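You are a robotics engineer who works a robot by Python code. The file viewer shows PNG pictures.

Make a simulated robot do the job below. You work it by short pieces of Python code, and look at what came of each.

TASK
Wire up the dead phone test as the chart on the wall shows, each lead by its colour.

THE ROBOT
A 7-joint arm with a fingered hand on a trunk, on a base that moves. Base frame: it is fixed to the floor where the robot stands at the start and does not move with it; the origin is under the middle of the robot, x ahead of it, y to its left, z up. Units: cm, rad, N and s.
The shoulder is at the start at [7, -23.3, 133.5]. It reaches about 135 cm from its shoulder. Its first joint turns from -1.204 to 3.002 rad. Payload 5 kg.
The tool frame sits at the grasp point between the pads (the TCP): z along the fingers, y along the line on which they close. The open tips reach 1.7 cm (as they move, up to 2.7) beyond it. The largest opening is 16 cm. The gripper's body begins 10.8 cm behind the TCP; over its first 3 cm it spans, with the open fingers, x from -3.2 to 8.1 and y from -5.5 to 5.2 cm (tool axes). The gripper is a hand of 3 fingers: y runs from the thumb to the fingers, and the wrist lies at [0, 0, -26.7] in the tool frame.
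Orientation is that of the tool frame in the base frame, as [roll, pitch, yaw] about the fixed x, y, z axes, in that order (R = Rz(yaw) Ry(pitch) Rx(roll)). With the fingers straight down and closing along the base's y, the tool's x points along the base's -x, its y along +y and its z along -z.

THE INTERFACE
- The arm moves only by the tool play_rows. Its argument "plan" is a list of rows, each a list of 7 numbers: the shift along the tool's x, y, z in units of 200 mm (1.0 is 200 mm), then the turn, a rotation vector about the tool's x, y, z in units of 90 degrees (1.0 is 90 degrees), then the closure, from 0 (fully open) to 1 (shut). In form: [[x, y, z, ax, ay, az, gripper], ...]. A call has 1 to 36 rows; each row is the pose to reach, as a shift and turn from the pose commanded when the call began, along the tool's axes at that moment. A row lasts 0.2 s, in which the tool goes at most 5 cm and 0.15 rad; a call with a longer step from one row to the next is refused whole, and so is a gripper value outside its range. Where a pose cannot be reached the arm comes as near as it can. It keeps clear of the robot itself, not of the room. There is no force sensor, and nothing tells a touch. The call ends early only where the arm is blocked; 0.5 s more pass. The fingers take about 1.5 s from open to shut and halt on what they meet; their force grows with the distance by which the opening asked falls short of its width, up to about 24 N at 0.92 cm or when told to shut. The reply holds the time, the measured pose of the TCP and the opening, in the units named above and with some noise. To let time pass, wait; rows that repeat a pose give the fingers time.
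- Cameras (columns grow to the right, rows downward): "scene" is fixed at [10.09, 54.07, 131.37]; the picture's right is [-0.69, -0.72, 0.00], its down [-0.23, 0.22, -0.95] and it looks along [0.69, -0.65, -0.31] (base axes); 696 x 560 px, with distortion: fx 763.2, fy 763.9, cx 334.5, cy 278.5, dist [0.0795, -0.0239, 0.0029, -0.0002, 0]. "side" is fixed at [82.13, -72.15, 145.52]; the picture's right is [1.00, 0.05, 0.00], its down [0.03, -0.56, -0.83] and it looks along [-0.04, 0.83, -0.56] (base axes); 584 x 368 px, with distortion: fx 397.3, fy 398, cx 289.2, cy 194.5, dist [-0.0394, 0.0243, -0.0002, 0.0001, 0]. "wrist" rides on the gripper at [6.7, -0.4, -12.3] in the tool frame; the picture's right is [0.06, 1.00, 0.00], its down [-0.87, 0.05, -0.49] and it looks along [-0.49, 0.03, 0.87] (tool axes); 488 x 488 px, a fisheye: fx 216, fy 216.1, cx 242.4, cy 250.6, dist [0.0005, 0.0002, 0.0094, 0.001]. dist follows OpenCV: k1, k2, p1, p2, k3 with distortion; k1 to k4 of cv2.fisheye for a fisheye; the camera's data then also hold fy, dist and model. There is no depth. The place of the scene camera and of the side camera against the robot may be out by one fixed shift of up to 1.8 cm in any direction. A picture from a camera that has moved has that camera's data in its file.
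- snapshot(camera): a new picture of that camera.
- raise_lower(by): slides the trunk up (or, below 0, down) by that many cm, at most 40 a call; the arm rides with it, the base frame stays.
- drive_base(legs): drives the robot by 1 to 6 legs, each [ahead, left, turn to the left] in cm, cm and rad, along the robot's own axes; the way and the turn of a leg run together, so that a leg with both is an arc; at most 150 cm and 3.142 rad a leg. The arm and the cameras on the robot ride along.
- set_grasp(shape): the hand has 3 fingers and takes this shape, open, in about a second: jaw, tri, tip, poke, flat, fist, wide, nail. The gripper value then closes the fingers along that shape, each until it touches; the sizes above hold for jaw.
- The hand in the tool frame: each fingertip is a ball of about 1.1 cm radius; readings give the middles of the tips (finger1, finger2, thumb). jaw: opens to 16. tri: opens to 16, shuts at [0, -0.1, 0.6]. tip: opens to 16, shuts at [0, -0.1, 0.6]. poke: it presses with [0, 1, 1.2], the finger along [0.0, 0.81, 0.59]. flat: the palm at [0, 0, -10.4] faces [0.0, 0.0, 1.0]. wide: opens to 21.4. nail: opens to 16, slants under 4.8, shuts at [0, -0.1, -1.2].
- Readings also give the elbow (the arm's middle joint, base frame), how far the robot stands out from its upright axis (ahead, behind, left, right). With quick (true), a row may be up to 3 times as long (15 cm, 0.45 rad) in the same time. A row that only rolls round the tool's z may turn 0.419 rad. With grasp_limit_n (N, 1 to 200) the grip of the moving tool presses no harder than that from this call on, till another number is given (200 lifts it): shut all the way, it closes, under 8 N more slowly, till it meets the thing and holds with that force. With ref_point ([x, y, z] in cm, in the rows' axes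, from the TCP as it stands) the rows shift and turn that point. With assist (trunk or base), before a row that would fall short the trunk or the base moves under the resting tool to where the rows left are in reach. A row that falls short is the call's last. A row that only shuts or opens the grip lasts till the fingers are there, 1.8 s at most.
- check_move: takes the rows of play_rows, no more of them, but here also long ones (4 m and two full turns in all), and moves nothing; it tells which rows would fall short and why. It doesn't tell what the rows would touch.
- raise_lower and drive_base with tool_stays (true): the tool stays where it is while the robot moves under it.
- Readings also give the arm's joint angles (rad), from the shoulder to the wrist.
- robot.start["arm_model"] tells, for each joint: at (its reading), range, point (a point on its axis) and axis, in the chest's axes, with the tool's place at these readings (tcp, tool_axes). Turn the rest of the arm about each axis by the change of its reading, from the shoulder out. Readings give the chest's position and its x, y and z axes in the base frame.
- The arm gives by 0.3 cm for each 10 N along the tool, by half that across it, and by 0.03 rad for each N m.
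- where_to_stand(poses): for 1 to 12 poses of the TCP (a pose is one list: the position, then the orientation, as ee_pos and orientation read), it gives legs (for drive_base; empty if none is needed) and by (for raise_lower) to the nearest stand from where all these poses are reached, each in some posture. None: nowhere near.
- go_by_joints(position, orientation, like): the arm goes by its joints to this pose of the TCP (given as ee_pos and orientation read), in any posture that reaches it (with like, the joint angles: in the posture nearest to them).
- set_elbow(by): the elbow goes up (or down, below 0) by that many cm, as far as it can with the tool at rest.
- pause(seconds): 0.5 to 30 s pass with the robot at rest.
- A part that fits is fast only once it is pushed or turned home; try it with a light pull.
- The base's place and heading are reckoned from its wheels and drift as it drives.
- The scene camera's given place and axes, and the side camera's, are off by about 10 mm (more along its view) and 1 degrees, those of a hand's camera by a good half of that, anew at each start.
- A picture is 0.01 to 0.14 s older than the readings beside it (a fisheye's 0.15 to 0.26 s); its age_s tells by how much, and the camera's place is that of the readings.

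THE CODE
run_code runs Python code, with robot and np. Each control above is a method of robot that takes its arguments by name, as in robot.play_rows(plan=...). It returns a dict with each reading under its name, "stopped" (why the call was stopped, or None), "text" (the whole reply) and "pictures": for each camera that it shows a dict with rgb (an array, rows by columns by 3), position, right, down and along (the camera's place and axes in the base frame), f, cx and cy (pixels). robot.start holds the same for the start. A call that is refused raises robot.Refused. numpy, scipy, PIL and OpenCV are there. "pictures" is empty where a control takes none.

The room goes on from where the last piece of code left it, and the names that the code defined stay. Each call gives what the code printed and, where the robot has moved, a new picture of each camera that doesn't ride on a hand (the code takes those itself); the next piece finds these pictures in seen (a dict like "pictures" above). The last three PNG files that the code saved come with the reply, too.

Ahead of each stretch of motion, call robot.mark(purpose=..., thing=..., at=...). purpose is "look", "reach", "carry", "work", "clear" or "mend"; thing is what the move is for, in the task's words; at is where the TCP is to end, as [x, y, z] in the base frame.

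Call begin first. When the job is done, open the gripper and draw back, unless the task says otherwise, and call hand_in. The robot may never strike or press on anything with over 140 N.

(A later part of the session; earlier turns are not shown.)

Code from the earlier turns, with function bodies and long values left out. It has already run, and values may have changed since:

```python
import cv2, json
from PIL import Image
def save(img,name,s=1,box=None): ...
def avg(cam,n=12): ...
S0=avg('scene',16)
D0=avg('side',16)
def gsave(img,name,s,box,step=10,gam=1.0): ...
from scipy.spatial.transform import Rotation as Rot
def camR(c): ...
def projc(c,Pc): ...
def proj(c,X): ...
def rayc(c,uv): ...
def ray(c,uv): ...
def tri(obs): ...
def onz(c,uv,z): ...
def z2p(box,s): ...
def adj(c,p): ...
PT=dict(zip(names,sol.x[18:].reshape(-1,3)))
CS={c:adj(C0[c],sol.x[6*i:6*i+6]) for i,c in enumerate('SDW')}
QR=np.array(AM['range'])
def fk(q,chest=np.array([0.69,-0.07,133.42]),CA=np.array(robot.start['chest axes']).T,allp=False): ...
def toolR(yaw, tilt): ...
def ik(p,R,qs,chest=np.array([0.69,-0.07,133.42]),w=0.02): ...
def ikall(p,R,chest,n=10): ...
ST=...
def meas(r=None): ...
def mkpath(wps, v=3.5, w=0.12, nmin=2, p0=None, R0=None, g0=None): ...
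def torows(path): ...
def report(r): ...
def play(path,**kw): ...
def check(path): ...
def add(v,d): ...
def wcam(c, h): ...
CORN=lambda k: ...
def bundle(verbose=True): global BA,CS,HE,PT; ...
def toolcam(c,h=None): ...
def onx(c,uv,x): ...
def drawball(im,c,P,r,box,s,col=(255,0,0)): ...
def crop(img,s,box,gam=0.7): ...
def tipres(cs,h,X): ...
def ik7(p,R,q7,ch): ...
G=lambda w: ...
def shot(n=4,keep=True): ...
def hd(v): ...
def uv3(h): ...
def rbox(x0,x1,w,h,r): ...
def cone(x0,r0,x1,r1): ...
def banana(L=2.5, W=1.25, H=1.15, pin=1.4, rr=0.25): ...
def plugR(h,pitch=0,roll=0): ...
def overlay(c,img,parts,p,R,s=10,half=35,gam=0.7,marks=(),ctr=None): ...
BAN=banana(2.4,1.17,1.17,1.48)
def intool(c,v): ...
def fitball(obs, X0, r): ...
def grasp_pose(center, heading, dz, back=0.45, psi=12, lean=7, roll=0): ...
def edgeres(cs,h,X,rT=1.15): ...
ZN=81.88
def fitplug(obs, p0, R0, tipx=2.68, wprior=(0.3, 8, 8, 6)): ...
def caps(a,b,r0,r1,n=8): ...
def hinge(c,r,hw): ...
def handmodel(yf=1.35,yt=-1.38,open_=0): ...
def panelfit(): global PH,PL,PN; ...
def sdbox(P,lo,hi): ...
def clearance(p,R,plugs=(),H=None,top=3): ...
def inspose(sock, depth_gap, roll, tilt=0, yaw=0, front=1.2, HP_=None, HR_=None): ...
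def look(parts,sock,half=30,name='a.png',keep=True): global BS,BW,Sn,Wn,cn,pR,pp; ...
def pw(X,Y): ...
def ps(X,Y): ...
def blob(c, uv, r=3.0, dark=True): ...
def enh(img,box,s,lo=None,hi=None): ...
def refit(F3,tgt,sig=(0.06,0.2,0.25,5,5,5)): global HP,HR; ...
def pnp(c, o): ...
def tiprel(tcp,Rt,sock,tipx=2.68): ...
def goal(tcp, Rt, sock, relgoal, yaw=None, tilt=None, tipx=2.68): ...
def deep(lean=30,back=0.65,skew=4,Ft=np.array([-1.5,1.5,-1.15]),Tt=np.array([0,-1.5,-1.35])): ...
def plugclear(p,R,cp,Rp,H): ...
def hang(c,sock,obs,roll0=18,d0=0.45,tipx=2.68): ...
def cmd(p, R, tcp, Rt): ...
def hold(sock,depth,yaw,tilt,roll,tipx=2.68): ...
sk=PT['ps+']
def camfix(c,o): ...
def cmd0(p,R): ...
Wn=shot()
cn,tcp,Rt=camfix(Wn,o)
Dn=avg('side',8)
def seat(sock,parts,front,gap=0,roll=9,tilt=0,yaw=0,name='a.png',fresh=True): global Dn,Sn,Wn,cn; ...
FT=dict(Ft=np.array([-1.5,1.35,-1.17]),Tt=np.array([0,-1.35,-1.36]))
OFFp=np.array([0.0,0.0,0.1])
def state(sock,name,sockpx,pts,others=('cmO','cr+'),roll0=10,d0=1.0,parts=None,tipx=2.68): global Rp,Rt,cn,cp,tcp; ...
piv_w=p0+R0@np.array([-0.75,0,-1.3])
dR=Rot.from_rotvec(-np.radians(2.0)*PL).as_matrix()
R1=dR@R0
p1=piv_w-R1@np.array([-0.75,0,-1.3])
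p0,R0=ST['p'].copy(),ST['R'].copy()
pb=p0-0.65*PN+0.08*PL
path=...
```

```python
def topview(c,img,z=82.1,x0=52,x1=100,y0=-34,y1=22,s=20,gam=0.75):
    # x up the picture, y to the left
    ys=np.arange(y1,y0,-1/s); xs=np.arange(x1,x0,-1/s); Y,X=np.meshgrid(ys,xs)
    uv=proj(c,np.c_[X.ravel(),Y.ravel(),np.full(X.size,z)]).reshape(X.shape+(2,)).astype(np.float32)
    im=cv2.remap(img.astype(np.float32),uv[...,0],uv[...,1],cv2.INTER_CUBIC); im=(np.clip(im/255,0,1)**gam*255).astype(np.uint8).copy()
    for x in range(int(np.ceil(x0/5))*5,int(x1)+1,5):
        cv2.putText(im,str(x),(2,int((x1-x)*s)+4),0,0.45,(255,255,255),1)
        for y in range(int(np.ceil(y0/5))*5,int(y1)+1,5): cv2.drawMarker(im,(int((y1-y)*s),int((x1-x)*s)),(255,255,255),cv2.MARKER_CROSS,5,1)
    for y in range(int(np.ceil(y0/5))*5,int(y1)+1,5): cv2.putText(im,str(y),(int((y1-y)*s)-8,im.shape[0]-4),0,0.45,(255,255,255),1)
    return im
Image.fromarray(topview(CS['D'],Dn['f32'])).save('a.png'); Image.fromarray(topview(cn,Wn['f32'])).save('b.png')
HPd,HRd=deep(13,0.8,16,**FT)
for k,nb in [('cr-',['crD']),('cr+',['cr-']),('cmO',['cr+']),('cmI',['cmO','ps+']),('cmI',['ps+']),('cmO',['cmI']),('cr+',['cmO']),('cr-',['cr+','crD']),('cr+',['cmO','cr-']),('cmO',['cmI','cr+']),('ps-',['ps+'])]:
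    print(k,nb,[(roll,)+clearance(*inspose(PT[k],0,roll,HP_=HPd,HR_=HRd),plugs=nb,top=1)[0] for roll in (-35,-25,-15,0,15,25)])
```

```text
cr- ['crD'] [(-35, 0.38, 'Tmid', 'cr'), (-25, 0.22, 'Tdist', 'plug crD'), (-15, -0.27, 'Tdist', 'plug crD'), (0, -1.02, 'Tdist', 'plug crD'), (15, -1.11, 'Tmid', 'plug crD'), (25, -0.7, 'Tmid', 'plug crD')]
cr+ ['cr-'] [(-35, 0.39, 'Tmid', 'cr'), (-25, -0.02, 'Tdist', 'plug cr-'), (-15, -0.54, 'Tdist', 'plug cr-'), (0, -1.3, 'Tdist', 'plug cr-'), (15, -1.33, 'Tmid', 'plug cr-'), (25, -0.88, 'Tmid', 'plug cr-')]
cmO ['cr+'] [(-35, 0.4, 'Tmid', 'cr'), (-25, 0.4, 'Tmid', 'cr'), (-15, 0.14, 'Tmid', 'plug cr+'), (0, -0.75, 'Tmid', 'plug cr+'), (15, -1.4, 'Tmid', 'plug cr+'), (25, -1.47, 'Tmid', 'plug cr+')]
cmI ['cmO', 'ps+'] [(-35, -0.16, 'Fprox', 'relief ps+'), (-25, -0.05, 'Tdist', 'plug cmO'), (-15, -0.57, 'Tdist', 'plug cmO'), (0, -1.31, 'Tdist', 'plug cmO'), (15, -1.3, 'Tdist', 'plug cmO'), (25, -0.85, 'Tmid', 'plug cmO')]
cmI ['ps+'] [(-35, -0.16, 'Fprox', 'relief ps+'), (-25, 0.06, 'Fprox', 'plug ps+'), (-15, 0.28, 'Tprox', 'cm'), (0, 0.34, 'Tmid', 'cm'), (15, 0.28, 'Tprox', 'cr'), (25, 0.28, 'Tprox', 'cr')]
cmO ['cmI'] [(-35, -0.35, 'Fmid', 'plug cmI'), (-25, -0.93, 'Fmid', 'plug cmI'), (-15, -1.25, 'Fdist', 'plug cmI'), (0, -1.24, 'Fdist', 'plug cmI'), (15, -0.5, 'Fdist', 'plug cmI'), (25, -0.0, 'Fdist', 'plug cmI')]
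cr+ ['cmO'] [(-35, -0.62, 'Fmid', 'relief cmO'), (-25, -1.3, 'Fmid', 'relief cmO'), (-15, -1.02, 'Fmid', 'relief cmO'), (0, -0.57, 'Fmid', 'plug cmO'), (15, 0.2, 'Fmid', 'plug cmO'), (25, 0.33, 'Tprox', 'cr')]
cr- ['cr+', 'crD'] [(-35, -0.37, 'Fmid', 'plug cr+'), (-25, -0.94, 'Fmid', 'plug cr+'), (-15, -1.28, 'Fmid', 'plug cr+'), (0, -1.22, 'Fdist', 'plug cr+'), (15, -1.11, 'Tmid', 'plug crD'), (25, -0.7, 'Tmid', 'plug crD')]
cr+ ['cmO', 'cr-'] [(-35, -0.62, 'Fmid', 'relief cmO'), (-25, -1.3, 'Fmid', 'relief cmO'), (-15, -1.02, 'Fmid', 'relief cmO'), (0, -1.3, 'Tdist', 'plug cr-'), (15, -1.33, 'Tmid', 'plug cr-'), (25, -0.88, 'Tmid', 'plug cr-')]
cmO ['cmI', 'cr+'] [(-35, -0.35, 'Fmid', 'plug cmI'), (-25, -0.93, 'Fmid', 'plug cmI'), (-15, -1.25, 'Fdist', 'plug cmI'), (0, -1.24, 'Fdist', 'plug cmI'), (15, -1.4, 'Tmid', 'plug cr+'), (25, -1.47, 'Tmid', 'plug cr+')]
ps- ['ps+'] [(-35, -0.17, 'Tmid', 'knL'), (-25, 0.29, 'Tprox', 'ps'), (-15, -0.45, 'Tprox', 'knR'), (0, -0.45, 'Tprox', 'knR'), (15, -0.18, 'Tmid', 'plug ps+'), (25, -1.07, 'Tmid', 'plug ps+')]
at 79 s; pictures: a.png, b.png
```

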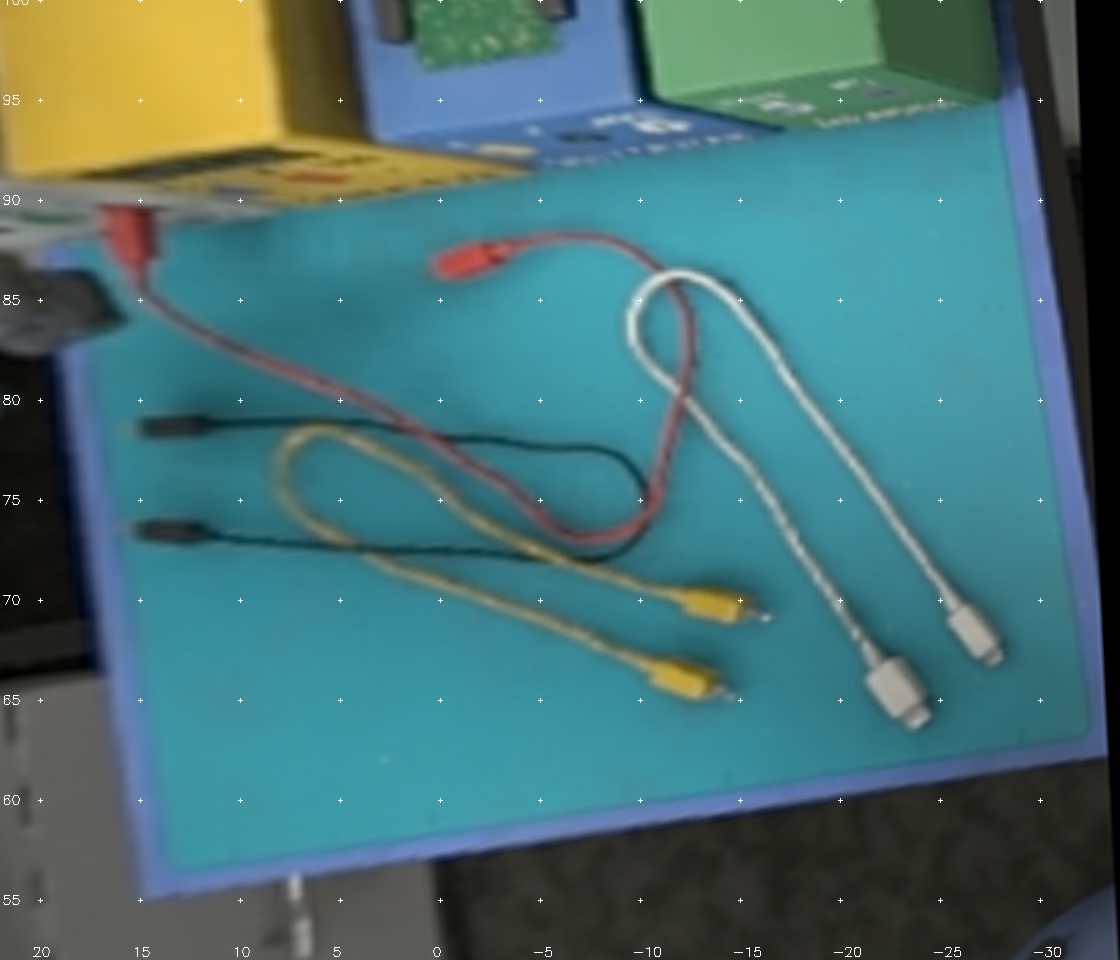

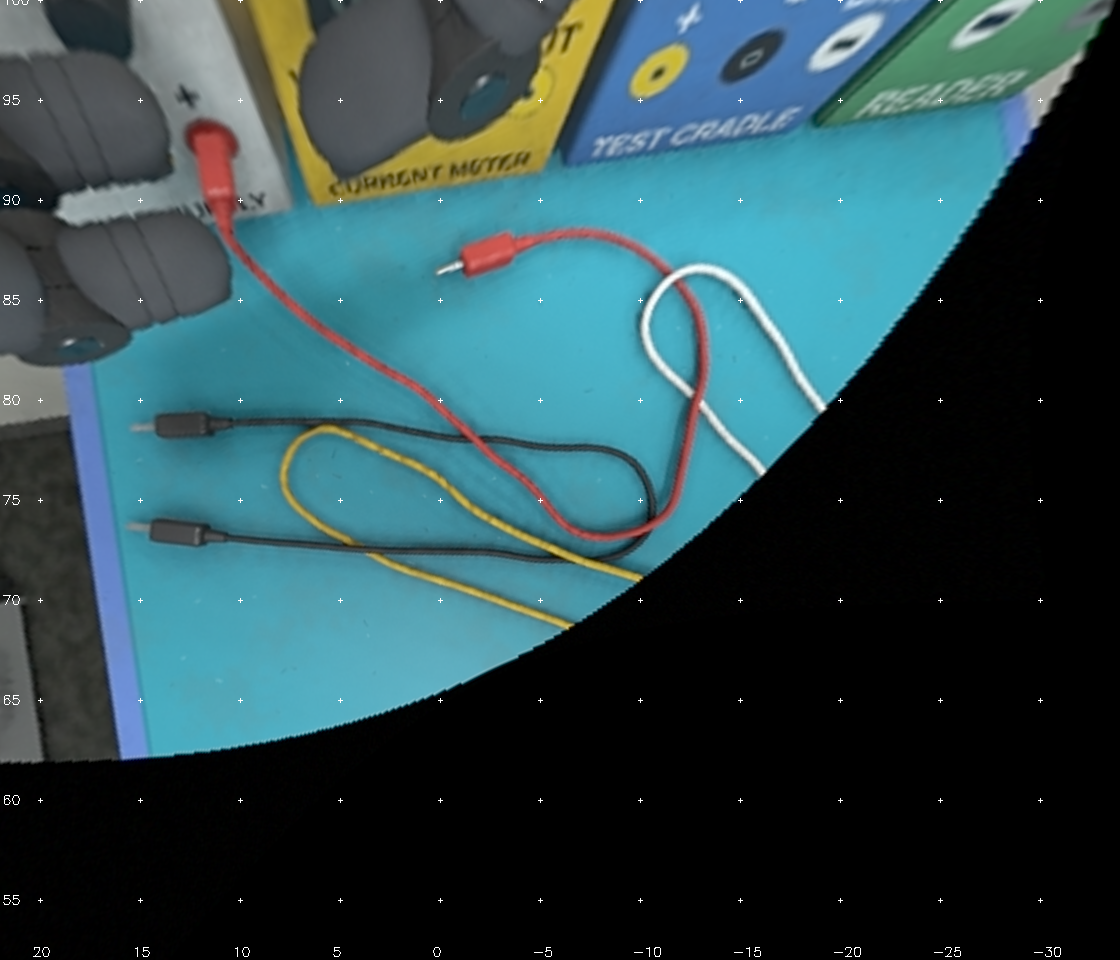

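```python
import inspect
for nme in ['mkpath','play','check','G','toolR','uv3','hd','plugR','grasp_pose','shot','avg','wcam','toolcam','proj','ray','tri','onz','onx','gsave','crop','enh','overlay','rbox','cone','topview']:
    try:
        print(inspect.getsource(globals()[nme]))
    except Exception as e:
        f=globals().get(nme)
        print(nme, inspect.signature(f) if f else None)
print(ST)
```

```text
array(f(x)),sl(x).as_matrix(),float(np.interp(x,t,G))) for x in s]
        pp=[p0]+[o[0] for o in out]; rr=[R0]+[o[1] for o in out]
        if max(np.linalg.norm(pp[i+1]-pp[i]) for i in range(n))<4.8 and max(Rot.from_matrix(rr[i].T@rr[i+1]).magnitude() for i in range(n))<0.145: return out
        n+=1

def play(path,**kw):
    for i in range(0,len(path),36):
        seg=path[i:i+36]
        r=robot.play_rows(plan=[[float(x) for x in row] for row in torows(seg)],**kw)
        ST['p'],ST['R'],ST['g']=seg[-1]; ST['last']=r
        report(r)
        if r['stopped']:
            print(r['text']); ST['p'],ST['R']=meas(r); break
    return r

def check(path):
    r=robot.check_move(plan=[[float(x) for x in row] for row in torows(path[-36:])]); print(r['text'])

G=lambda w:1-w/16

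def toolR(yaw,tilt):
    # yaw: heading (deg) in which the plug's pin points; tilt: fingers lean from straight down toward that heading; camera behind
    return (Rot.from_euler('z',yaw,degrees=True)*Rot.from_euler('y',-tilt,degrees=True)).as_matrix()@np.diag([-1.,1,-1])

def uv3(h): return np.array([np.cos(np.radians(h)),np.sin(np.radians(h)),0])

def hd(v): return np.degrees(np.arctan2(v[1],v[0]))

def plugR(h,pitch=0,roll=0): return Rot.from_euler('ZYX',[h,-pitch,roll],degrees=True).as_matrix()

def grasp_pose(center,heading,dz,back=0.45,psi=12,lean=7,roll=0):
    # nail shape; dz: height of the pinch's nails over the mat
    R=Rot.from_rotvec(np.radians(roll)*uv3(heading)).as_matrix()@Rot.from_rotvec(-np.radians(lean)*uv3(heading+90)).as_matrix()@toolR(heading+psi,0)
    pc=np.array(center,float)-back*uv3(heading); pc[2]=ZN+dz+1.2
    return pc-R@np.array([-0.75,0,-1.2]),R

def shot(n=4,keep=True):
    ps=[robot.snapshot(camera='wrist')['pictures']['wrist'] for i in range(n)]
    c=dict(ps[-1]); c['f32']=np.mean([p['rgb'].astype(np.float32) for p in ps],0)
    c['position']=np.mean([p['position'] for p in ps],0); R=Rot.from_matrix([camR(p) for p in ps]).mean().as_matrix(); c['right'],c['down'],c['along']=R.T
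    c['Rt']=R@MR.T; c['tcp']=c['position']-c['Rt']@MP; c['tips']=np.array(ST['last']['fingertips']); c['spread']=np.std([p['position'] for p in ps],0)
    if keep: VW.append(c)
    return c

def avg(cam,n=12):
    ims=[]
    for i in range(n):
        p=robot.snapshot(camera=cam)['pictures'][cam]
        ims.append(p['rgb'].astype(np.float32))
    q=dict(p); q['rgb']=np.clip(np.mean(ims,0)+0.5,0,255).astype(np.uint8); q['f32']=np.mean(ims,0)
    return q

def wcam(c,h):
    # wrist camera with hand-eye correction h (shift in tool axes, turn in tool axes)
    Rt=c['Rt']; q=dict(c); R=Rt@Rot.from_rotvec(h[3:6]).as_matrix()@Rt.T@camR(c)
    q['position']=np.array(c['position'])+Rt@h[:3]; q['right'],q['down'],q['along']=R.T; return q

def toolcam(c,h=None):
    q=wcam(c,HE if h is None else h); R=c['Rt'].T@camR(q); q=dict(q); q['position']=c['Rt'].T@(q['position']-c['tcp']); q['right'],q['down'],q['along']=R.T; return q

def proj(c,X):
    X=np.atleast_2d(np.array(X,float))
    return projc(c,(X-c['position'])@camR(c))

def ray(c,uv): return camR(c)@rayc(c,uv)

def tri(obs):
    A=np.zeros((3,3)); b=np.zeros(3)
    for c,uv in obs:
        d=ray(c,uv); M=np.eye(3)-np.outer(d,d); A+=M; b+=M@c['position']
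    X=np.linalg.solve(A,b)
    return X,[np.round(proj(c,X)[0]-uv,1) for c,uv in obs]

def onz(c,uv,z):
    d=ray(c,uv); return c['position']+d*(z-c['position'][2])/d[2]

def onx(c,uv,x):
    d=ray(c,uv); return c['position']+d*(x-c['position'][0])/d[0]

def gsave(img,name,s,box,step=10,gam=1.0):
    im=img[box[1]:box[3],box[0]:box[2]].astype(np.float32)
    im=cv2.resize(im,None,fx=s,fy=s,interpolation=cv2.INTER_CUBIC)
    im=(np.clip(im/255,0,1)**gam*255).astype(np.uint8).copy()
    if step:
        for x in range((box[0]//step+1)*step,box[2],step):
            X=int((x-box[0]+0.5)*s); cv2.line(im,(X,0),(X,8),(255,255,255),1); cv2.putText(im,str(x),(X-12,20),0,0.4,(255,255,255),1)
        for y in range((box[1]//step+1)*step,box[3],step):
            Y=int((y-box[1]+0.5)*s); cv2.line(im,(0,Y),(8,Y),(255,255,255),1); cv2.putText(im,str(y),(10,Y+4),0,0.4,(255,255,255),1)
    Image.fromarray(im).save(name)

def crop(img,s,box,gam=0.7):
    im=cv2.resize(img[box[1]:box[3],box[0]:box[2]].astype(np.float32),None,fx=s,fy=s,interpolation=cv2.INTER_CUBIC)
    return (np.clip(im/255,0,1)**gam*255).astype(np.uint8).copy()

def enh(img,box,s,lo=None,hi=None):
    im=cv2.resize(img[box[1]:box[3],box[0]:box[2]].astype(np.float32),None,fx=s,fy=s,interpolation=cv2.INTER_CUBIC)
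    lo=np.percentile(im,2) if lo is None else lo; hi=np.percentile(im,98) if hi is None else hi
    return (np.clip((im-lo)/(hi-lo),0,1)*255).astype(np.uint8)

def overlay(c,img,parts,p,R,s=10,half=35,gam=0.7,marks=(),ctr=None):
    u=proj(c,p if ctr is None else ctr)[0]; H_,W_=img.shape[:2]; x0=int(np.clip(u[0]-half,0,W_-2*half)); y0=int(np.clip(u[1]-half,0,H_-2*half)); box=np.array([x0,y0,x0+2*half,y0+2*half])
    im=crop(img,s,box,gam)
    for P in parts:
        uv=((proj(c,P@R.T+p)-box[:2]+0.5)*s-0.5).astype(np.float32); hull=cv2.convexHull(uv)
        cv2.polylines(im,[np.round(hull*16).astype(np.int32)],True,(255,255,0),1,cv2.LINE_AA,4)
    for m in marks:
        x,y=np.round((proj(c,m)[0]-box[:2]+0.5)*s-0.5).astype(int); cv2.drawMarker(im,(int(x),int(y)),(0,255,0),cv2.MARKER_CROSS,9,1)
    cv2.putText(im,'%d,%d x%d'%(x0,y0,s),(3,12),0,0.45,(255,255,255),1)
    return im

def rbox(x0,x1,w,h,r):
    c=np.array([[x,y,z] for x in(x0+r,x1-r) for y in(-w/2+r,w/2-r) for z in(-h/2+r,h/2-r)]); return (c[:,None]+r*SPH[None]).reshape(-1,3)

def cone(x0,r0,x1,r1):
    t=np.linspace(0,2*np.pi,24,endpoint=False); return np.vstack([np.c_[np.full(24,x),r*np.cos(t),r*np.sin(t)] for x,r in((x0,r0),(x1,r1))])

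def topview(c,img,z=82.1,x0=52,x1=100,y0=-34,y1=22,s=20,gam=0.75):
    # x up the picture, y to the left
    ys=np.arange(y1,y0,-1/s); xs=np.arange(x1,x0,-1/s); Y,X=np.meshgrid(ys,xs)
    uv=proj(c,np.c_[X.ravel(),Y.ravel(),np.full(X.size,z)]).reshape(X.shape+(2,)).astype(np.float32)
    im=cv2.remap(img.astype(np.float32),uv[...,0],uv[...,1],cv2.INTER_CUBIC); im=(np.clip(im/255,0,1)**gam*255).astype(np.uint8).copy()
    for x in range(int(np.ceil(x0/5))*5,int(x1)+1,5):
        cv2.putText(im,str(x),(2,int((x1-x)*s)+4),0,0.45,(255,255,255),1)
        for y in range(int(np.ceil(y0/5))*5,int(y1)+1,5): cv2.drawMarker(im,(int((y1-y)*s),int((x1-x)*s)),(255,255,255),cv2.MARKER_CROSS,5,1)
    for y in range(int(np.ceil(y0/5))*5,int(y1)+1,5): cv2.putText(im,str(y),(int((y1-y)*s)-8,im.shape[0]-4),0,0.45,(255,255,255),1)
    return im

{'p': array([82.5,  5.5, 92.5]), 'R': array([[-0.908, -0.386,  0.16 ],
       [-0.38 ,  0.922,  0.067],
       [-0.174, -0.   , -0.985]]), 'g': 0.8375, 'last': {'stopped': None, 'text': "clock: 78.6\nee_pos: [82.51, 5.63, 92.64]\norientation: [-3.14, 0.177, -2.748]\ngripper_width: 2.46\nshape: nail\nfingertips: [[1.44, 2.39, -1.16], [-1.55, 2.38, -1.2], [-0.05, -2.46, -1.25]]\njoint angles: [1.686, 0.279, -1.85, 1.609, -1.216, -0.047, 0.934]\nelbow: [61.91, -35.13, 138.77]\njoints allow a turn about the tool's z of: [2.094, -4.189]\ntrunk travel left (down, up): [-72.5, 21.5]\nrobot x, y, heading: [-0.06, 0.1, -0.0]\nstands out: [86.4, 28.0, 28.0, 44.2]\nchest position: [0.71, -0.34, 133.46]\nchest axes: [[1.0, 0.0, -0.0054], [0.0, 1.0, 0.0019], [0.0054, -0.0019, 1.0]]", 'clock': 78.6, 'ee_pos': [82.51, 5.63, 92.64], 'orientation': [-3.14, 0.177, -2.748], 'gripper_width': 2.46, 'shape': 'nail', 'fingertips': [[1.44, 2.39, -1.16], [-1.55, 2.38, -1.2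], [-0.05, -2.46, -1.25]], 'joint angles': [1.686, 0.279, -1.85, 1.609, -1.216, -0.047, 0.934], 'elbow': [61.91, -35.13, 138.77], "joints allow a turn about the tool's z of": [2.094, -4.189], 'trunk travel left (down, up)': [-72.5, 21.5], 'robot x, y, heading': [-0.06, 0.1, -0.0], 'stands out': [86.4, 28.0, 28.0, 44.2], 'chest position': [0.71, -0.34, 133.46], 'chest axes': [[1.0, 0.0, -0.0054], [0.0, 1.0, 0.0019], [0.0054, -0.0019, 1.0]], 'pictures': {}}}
at 79 s; pictures: none, as the robot has not moved
```

```python
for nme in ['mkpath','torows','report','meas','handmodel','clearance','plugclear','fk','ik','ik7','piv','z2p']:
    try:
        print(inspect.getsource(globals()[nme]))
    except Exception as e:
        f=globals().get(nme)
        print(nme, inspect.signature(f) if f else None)
print(FT, OFFp, HE, ZN, PH)
print({k:np.round(v,2).tolist() for k,v in PT.items()})
S0=avg('scene',16); D0=avg('side',16)
Image.fromarray(topview(CS['S'],S0['f32'])).save('t1.png')
Image.fromarray(topview(CS['D'],D0['f32'])).save('t2.png')
Image.fromarray(crop(S0['f32'],2,[0,0,696,560],0.8)).save('s.png')
```

```text
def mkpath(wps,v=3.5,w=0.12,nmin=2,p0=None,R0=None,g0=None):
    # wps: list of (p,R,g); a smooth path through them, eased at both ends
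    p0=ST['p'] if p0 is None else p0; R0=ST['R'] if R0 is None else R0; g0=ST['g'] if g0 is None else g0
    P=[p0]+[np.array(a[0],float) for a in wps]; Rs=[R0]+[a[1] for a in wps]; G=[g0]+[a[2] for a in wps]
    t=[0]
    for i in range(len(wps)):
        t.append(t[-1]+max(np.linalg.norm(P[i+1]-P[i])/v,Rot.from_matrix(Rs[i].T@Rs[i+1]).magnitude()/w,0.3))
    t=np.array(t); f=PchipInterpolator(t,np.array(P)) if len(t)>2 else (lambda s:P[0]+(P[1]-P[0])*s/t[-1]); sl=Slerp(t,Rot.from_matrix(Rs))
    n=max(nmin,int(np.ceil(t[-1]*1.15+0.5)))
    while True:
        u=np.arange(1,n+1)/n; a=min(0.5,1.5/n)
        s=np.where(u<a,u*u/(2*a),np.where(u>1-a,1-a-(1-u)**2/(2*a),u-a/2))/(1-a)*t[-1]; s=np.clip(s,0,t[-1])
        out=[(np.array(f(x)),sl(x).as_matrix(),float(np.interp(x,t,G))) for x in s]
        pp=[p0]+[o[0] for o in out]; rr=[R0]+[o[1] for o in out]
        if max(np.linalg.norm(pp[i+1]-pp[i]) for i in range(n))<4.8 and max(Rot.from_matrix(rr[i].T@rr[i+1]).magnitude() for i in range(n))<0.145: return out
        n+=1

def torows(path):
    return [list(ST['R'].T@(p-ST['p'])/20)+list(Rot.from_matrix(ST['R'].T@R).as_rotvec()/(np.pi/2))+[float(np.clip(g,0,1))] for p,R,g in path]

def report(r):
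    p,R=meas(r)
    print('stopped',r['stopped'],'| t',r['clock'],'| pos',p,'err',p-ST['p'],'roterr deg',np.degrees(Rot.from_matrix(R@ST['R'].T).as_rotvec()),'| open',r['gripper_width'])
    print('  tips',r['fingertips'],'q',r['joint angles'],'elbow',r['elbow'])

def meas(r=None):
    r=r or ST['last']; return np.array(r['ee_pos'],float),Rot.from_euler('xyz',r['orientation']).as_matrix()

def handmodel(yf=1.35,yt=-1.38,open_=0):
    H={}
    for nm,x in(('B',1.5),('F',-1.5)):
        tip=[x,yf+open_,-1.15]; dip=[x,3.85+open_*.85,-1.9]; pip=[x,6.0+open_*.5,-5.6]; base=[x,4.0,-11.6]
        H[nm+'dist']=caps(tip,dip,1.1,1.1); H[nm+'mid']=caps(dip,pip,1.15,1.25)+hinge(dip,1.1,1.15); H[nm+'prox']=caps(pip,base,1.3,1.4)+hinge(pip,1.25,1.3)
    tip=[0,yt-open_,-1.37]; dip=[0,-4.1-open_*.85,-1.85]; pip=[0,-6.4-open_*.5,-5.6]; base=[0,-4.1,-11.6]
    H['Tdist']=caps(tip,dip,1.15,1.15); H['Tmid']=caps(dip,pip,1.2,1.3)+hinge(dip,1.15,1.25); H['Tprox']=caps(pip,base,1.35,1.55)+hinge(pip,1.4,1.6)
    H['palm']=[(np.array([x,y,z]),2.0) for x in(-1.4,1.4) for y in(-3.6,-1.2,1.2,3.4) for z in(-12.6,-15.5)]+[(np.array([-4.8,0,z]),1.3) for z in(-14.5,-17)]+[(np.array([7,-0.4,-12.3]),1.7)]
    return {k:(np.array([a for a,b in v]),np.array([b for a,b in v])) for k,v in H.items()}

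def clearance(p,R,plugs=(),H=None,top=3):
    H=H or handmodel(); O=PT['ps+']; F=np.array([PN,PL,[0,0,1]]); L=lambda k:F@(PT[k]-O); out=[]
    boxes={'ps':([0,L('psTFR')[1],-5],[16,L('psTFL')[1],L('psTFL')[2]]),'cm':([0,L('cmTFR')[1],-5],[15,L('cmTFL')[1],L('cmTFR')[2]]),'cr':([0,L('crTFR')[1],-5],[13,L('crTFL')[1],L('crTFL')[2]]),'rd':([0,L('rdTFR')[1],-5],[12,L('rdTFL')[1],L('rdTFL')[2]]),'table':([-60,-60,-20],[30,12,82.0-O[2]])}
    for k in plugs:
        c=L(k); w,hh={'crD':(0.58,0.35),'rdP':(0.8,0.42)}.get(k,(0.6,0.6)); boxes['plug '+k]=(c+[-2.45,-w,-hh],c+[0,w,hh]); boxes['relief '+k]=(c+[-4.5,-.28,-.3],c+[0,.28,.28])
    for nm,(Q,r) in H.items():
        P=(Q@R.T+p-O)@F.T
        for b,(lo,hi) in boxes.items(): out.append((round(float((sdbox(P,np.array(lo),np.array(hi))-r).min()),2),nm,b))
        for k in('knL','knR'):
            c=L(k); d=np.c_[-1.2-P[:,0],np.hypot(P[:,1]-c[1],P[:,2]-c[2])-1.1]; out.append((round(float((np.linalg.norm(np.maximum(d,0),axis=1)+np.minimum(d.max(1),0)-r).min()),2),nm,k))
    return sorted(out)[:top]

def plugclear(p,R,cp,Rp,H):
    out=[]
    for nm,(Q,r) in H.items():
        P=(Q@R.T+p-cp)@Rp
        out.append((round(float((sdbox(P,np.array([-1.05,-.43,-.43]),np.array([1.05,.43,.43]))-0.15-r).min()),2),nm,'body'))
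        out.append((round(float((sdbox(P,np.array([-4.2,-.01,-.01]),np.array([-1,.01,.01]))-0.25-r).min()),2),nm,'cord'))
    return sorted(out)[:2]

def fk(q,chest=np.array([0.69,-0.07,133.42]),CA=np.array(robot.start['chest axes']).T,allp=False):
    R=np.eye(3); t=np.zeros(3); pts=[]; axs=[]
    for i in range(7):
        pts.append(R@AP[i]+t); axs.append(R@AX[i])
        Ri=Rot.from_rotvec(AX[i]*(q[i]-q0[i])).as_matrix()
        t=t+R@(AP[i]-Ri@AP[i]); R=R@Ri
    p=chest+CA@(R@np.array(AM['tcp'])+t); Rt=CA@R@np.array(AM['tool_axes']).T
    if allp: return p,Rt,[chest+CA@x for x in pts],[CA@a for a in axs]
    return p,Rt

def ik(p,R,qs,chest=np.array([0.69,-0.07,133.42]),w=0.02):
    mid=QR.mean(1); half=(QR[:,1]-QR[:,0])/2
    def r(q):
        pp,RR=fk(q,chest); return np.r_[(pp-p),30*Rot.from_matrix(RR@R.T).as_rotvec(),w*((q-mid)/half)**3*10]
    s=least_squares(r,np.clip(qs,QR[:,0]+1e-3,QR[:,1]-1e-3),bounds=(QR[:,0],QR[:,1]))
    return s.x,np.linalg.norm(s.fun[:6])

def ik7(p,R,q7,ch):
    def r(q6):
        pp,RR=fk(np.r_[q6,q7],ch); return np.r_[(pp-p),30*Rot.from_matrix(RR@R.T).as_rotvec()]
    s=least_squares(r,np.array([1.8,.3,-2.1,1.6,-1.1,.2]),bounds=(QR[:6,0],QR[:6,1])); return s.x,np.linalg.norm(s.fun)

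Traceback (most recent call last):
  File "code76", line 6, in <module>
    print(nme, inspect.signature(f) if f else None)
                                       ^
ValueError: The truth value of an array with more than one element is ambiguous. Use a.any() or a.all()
at 79 s; pictures: none, as the robot has not moved
```

```python
print(FT, OFFp, HE, ZN, PH)
print({k:np.round(v,2).tolist() for k,v in PT.items()})
S0=avg('scene',16); D0=avg('side',16)
Image.fromarray(topview(CS['S'],S0['f32'])).save('t1.png')
Image.fromarray(topview(CS['D'],D0['f32'])).save('t2.png')
Image.fromarray(crop(S0['f32'],2,[0,0,696,560],0.8)).save('s.png')
print(QR)
```

```text
{'Ft': array([-1.5 ,  1.35, -1.17]), 'Tt': array([ 0.  , -1.35, -1.36])} [0.  0.  0.1] [-0.045  0.108  0.955  0.002 -0.006  0.006] 81.88 8.707540116483285
{'tNL': [54.76, 15.31, 81.91], 'tNR': [62.15, -33.87, 81.93], 'psTFL': [87.75, 19.16, 96.75], 'psTFR': [89.5, 7.66, 96.69], 'psTBR': [105.14, 10.11, 96.8], 'psTBL': [103.33, 21.62, 96.8], 'psBFL': [87.91, 19.18, 81.96], 'cmTFL': [89.76, 6.63, 92.31], 'cmTFR': [91.39, -4.74, 92.22], 'cmTBR': [105.96, -2.55, 92.28], 'rdTFL': [93.42, -18.34, 89.75], 'rdTFR': [94.96, -28.12, 89.72], 'rdTBR': [106.56, -26.28, 89.74], 'rdTBL': [105.07, -16.55, 89.74], 'rdBFR': [94.97, -28.07, 81.98], 'crTFL': [91.66, -5.89, 89.71], 'crTFR': [93.26, -17.22, 89.78], 'ps-': [88.0, 17.07, 86.38], 'psG': [88.54, 13.39, 86.38], 'ps+': [89.06, 9.73, 86.41], 'cmV': [89.86, 4.61, 86.37], 'cmI': [90.47, 0.92, 86.34], 'cr+': [91.77, -7.88, 86.33], 'cr-': [92.34, -11.54, 86.34], 'rdP': [93.86, -21.18, 86.3], 'rdC': [94.49, -25.66, 86.33], 'k1': [78.51, 13.47, 82.49], 'k2': [73.36, 13.08, 82.48], 'r1': [85.89, -3.31, 82.55], 'r2': [81.1, -2.88, 82.5], 'y1': [70.12, -14.3, 82.57], 'y2': [66.19, -12.77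, 82.51], 'wA': [65.7, -23.02, 82.47], 'wC': [68.47, -26.89, 82.41], 'cmO': [90.97, -2.73, 86.35], 'crD': [92.95, -15.24, 86.31], 'k1t': [78.18, 16.11, 82.52], 'k2t': [73.62, 15.73, 82.56], 'r1t': [85.9, -0.67, 82.53], 'r2t': [81.21, -0.21, 82.49], 'y1t': [69.26, -16.84, 82.43], 'knL': [86.94, 15.79, 91.51], 'knR': [87.75, 10.65, 91.49]}
[[-1.152  2.967]
 [-0.401  2.566]
 [-2.566  2.566]
 [ 0.035  2.513]
 [-1.466  1.466]
 [-2.007  2.007]
 [-3.002  3.002]]
at 79 s; pictures: t1.png, t2.png, s.png
```

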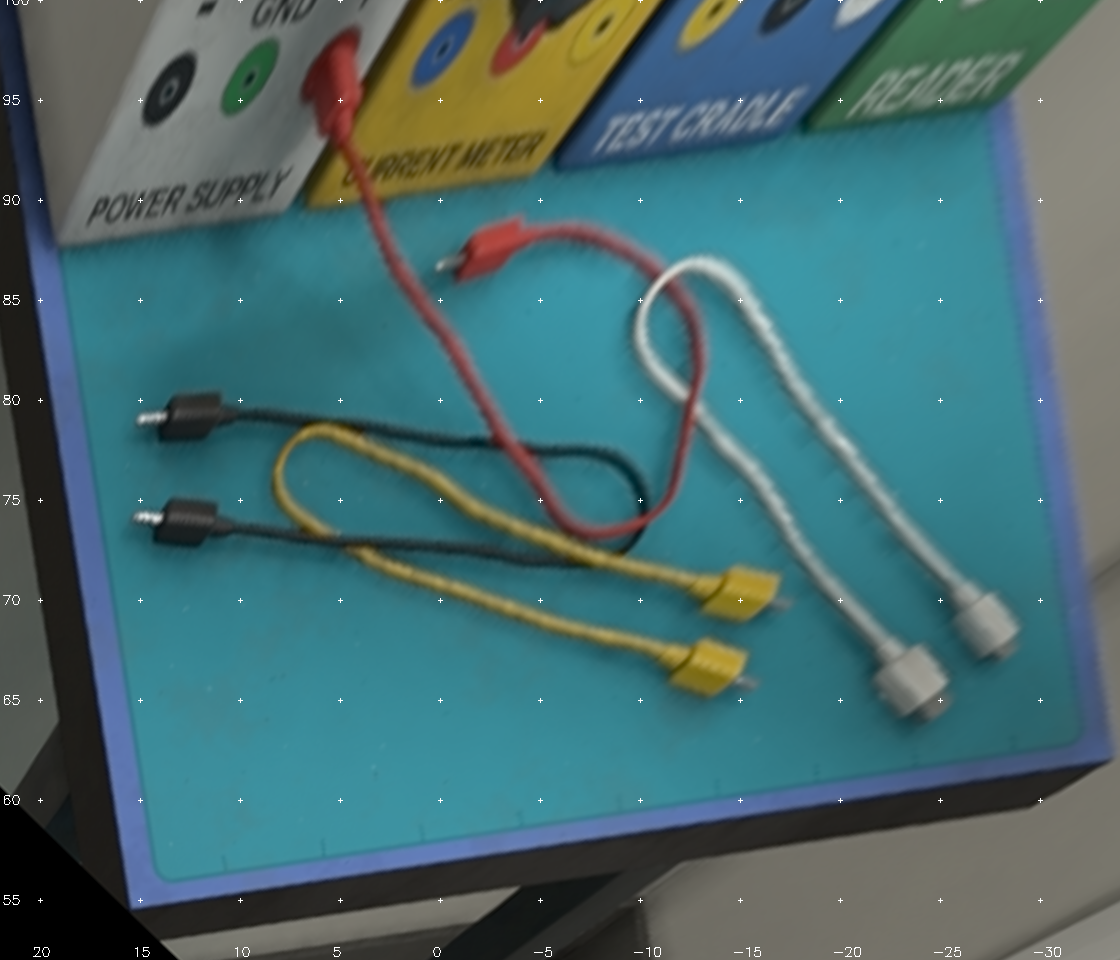

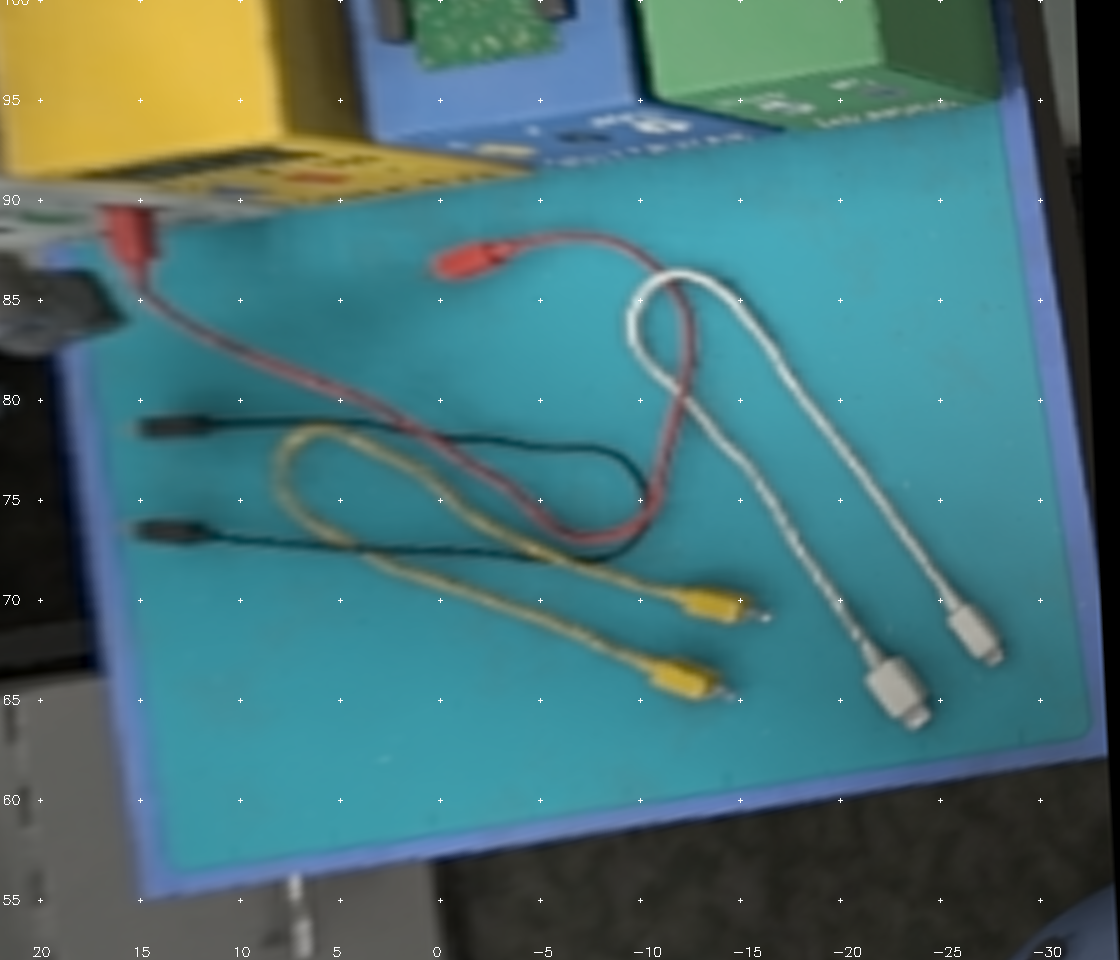

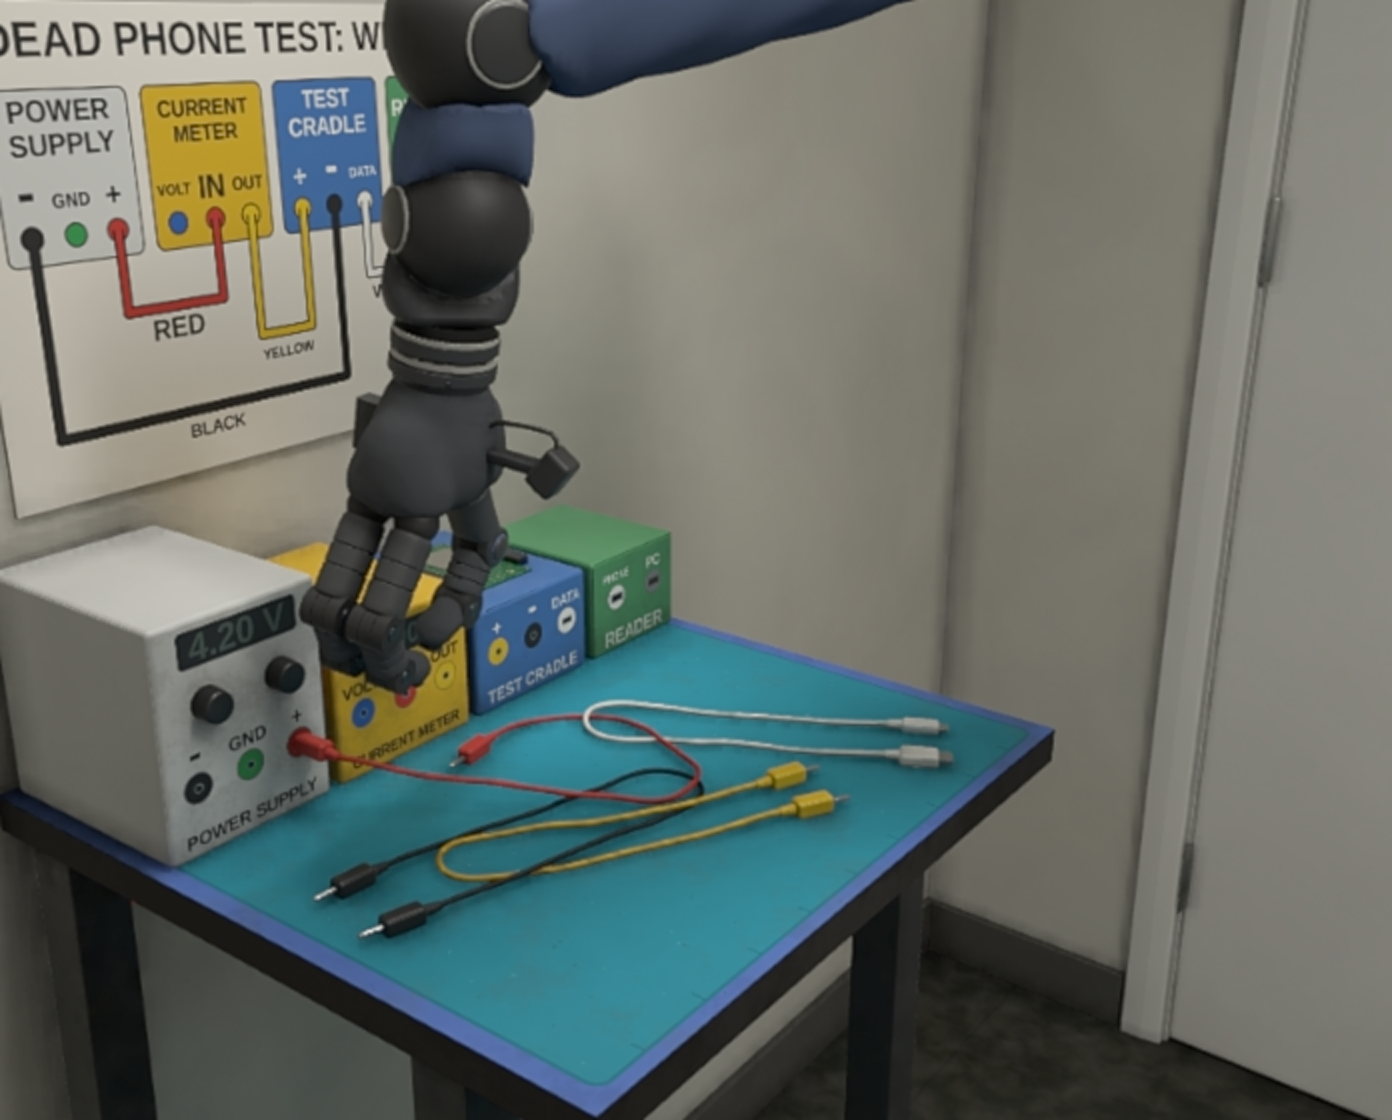

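```python
W0=shot(4,keep=False)
Image.fromarray(crop(W0['f32'],2.5,[0,0,488,488],0.7)).save('w.png')
Image.fromarray(crop(D0['f32'],2.5,[0,0,584,368],0.8)).save('d.png')
u=proj(CS['S'],[67,-25,82.3])[0].astype(int); v=proj(CS['D'],[67,-25,82.3])[0].astype(int)
a=crop(S0['f32'],14,[u[0]-30,u[1]-25,u[0]+30,u[1]+25],0.9); b=crop(D0['f32'],14,[v[0]-28,v[1]-25,v[0]+28,v[1]+25],0.9)
Image.fromarray(np.hstack([a,b])).save('a.png'); print(u,v)
```

```text
[460 370] [220 327]
at 79 s; pictures: w.png, d.png, a.png
```

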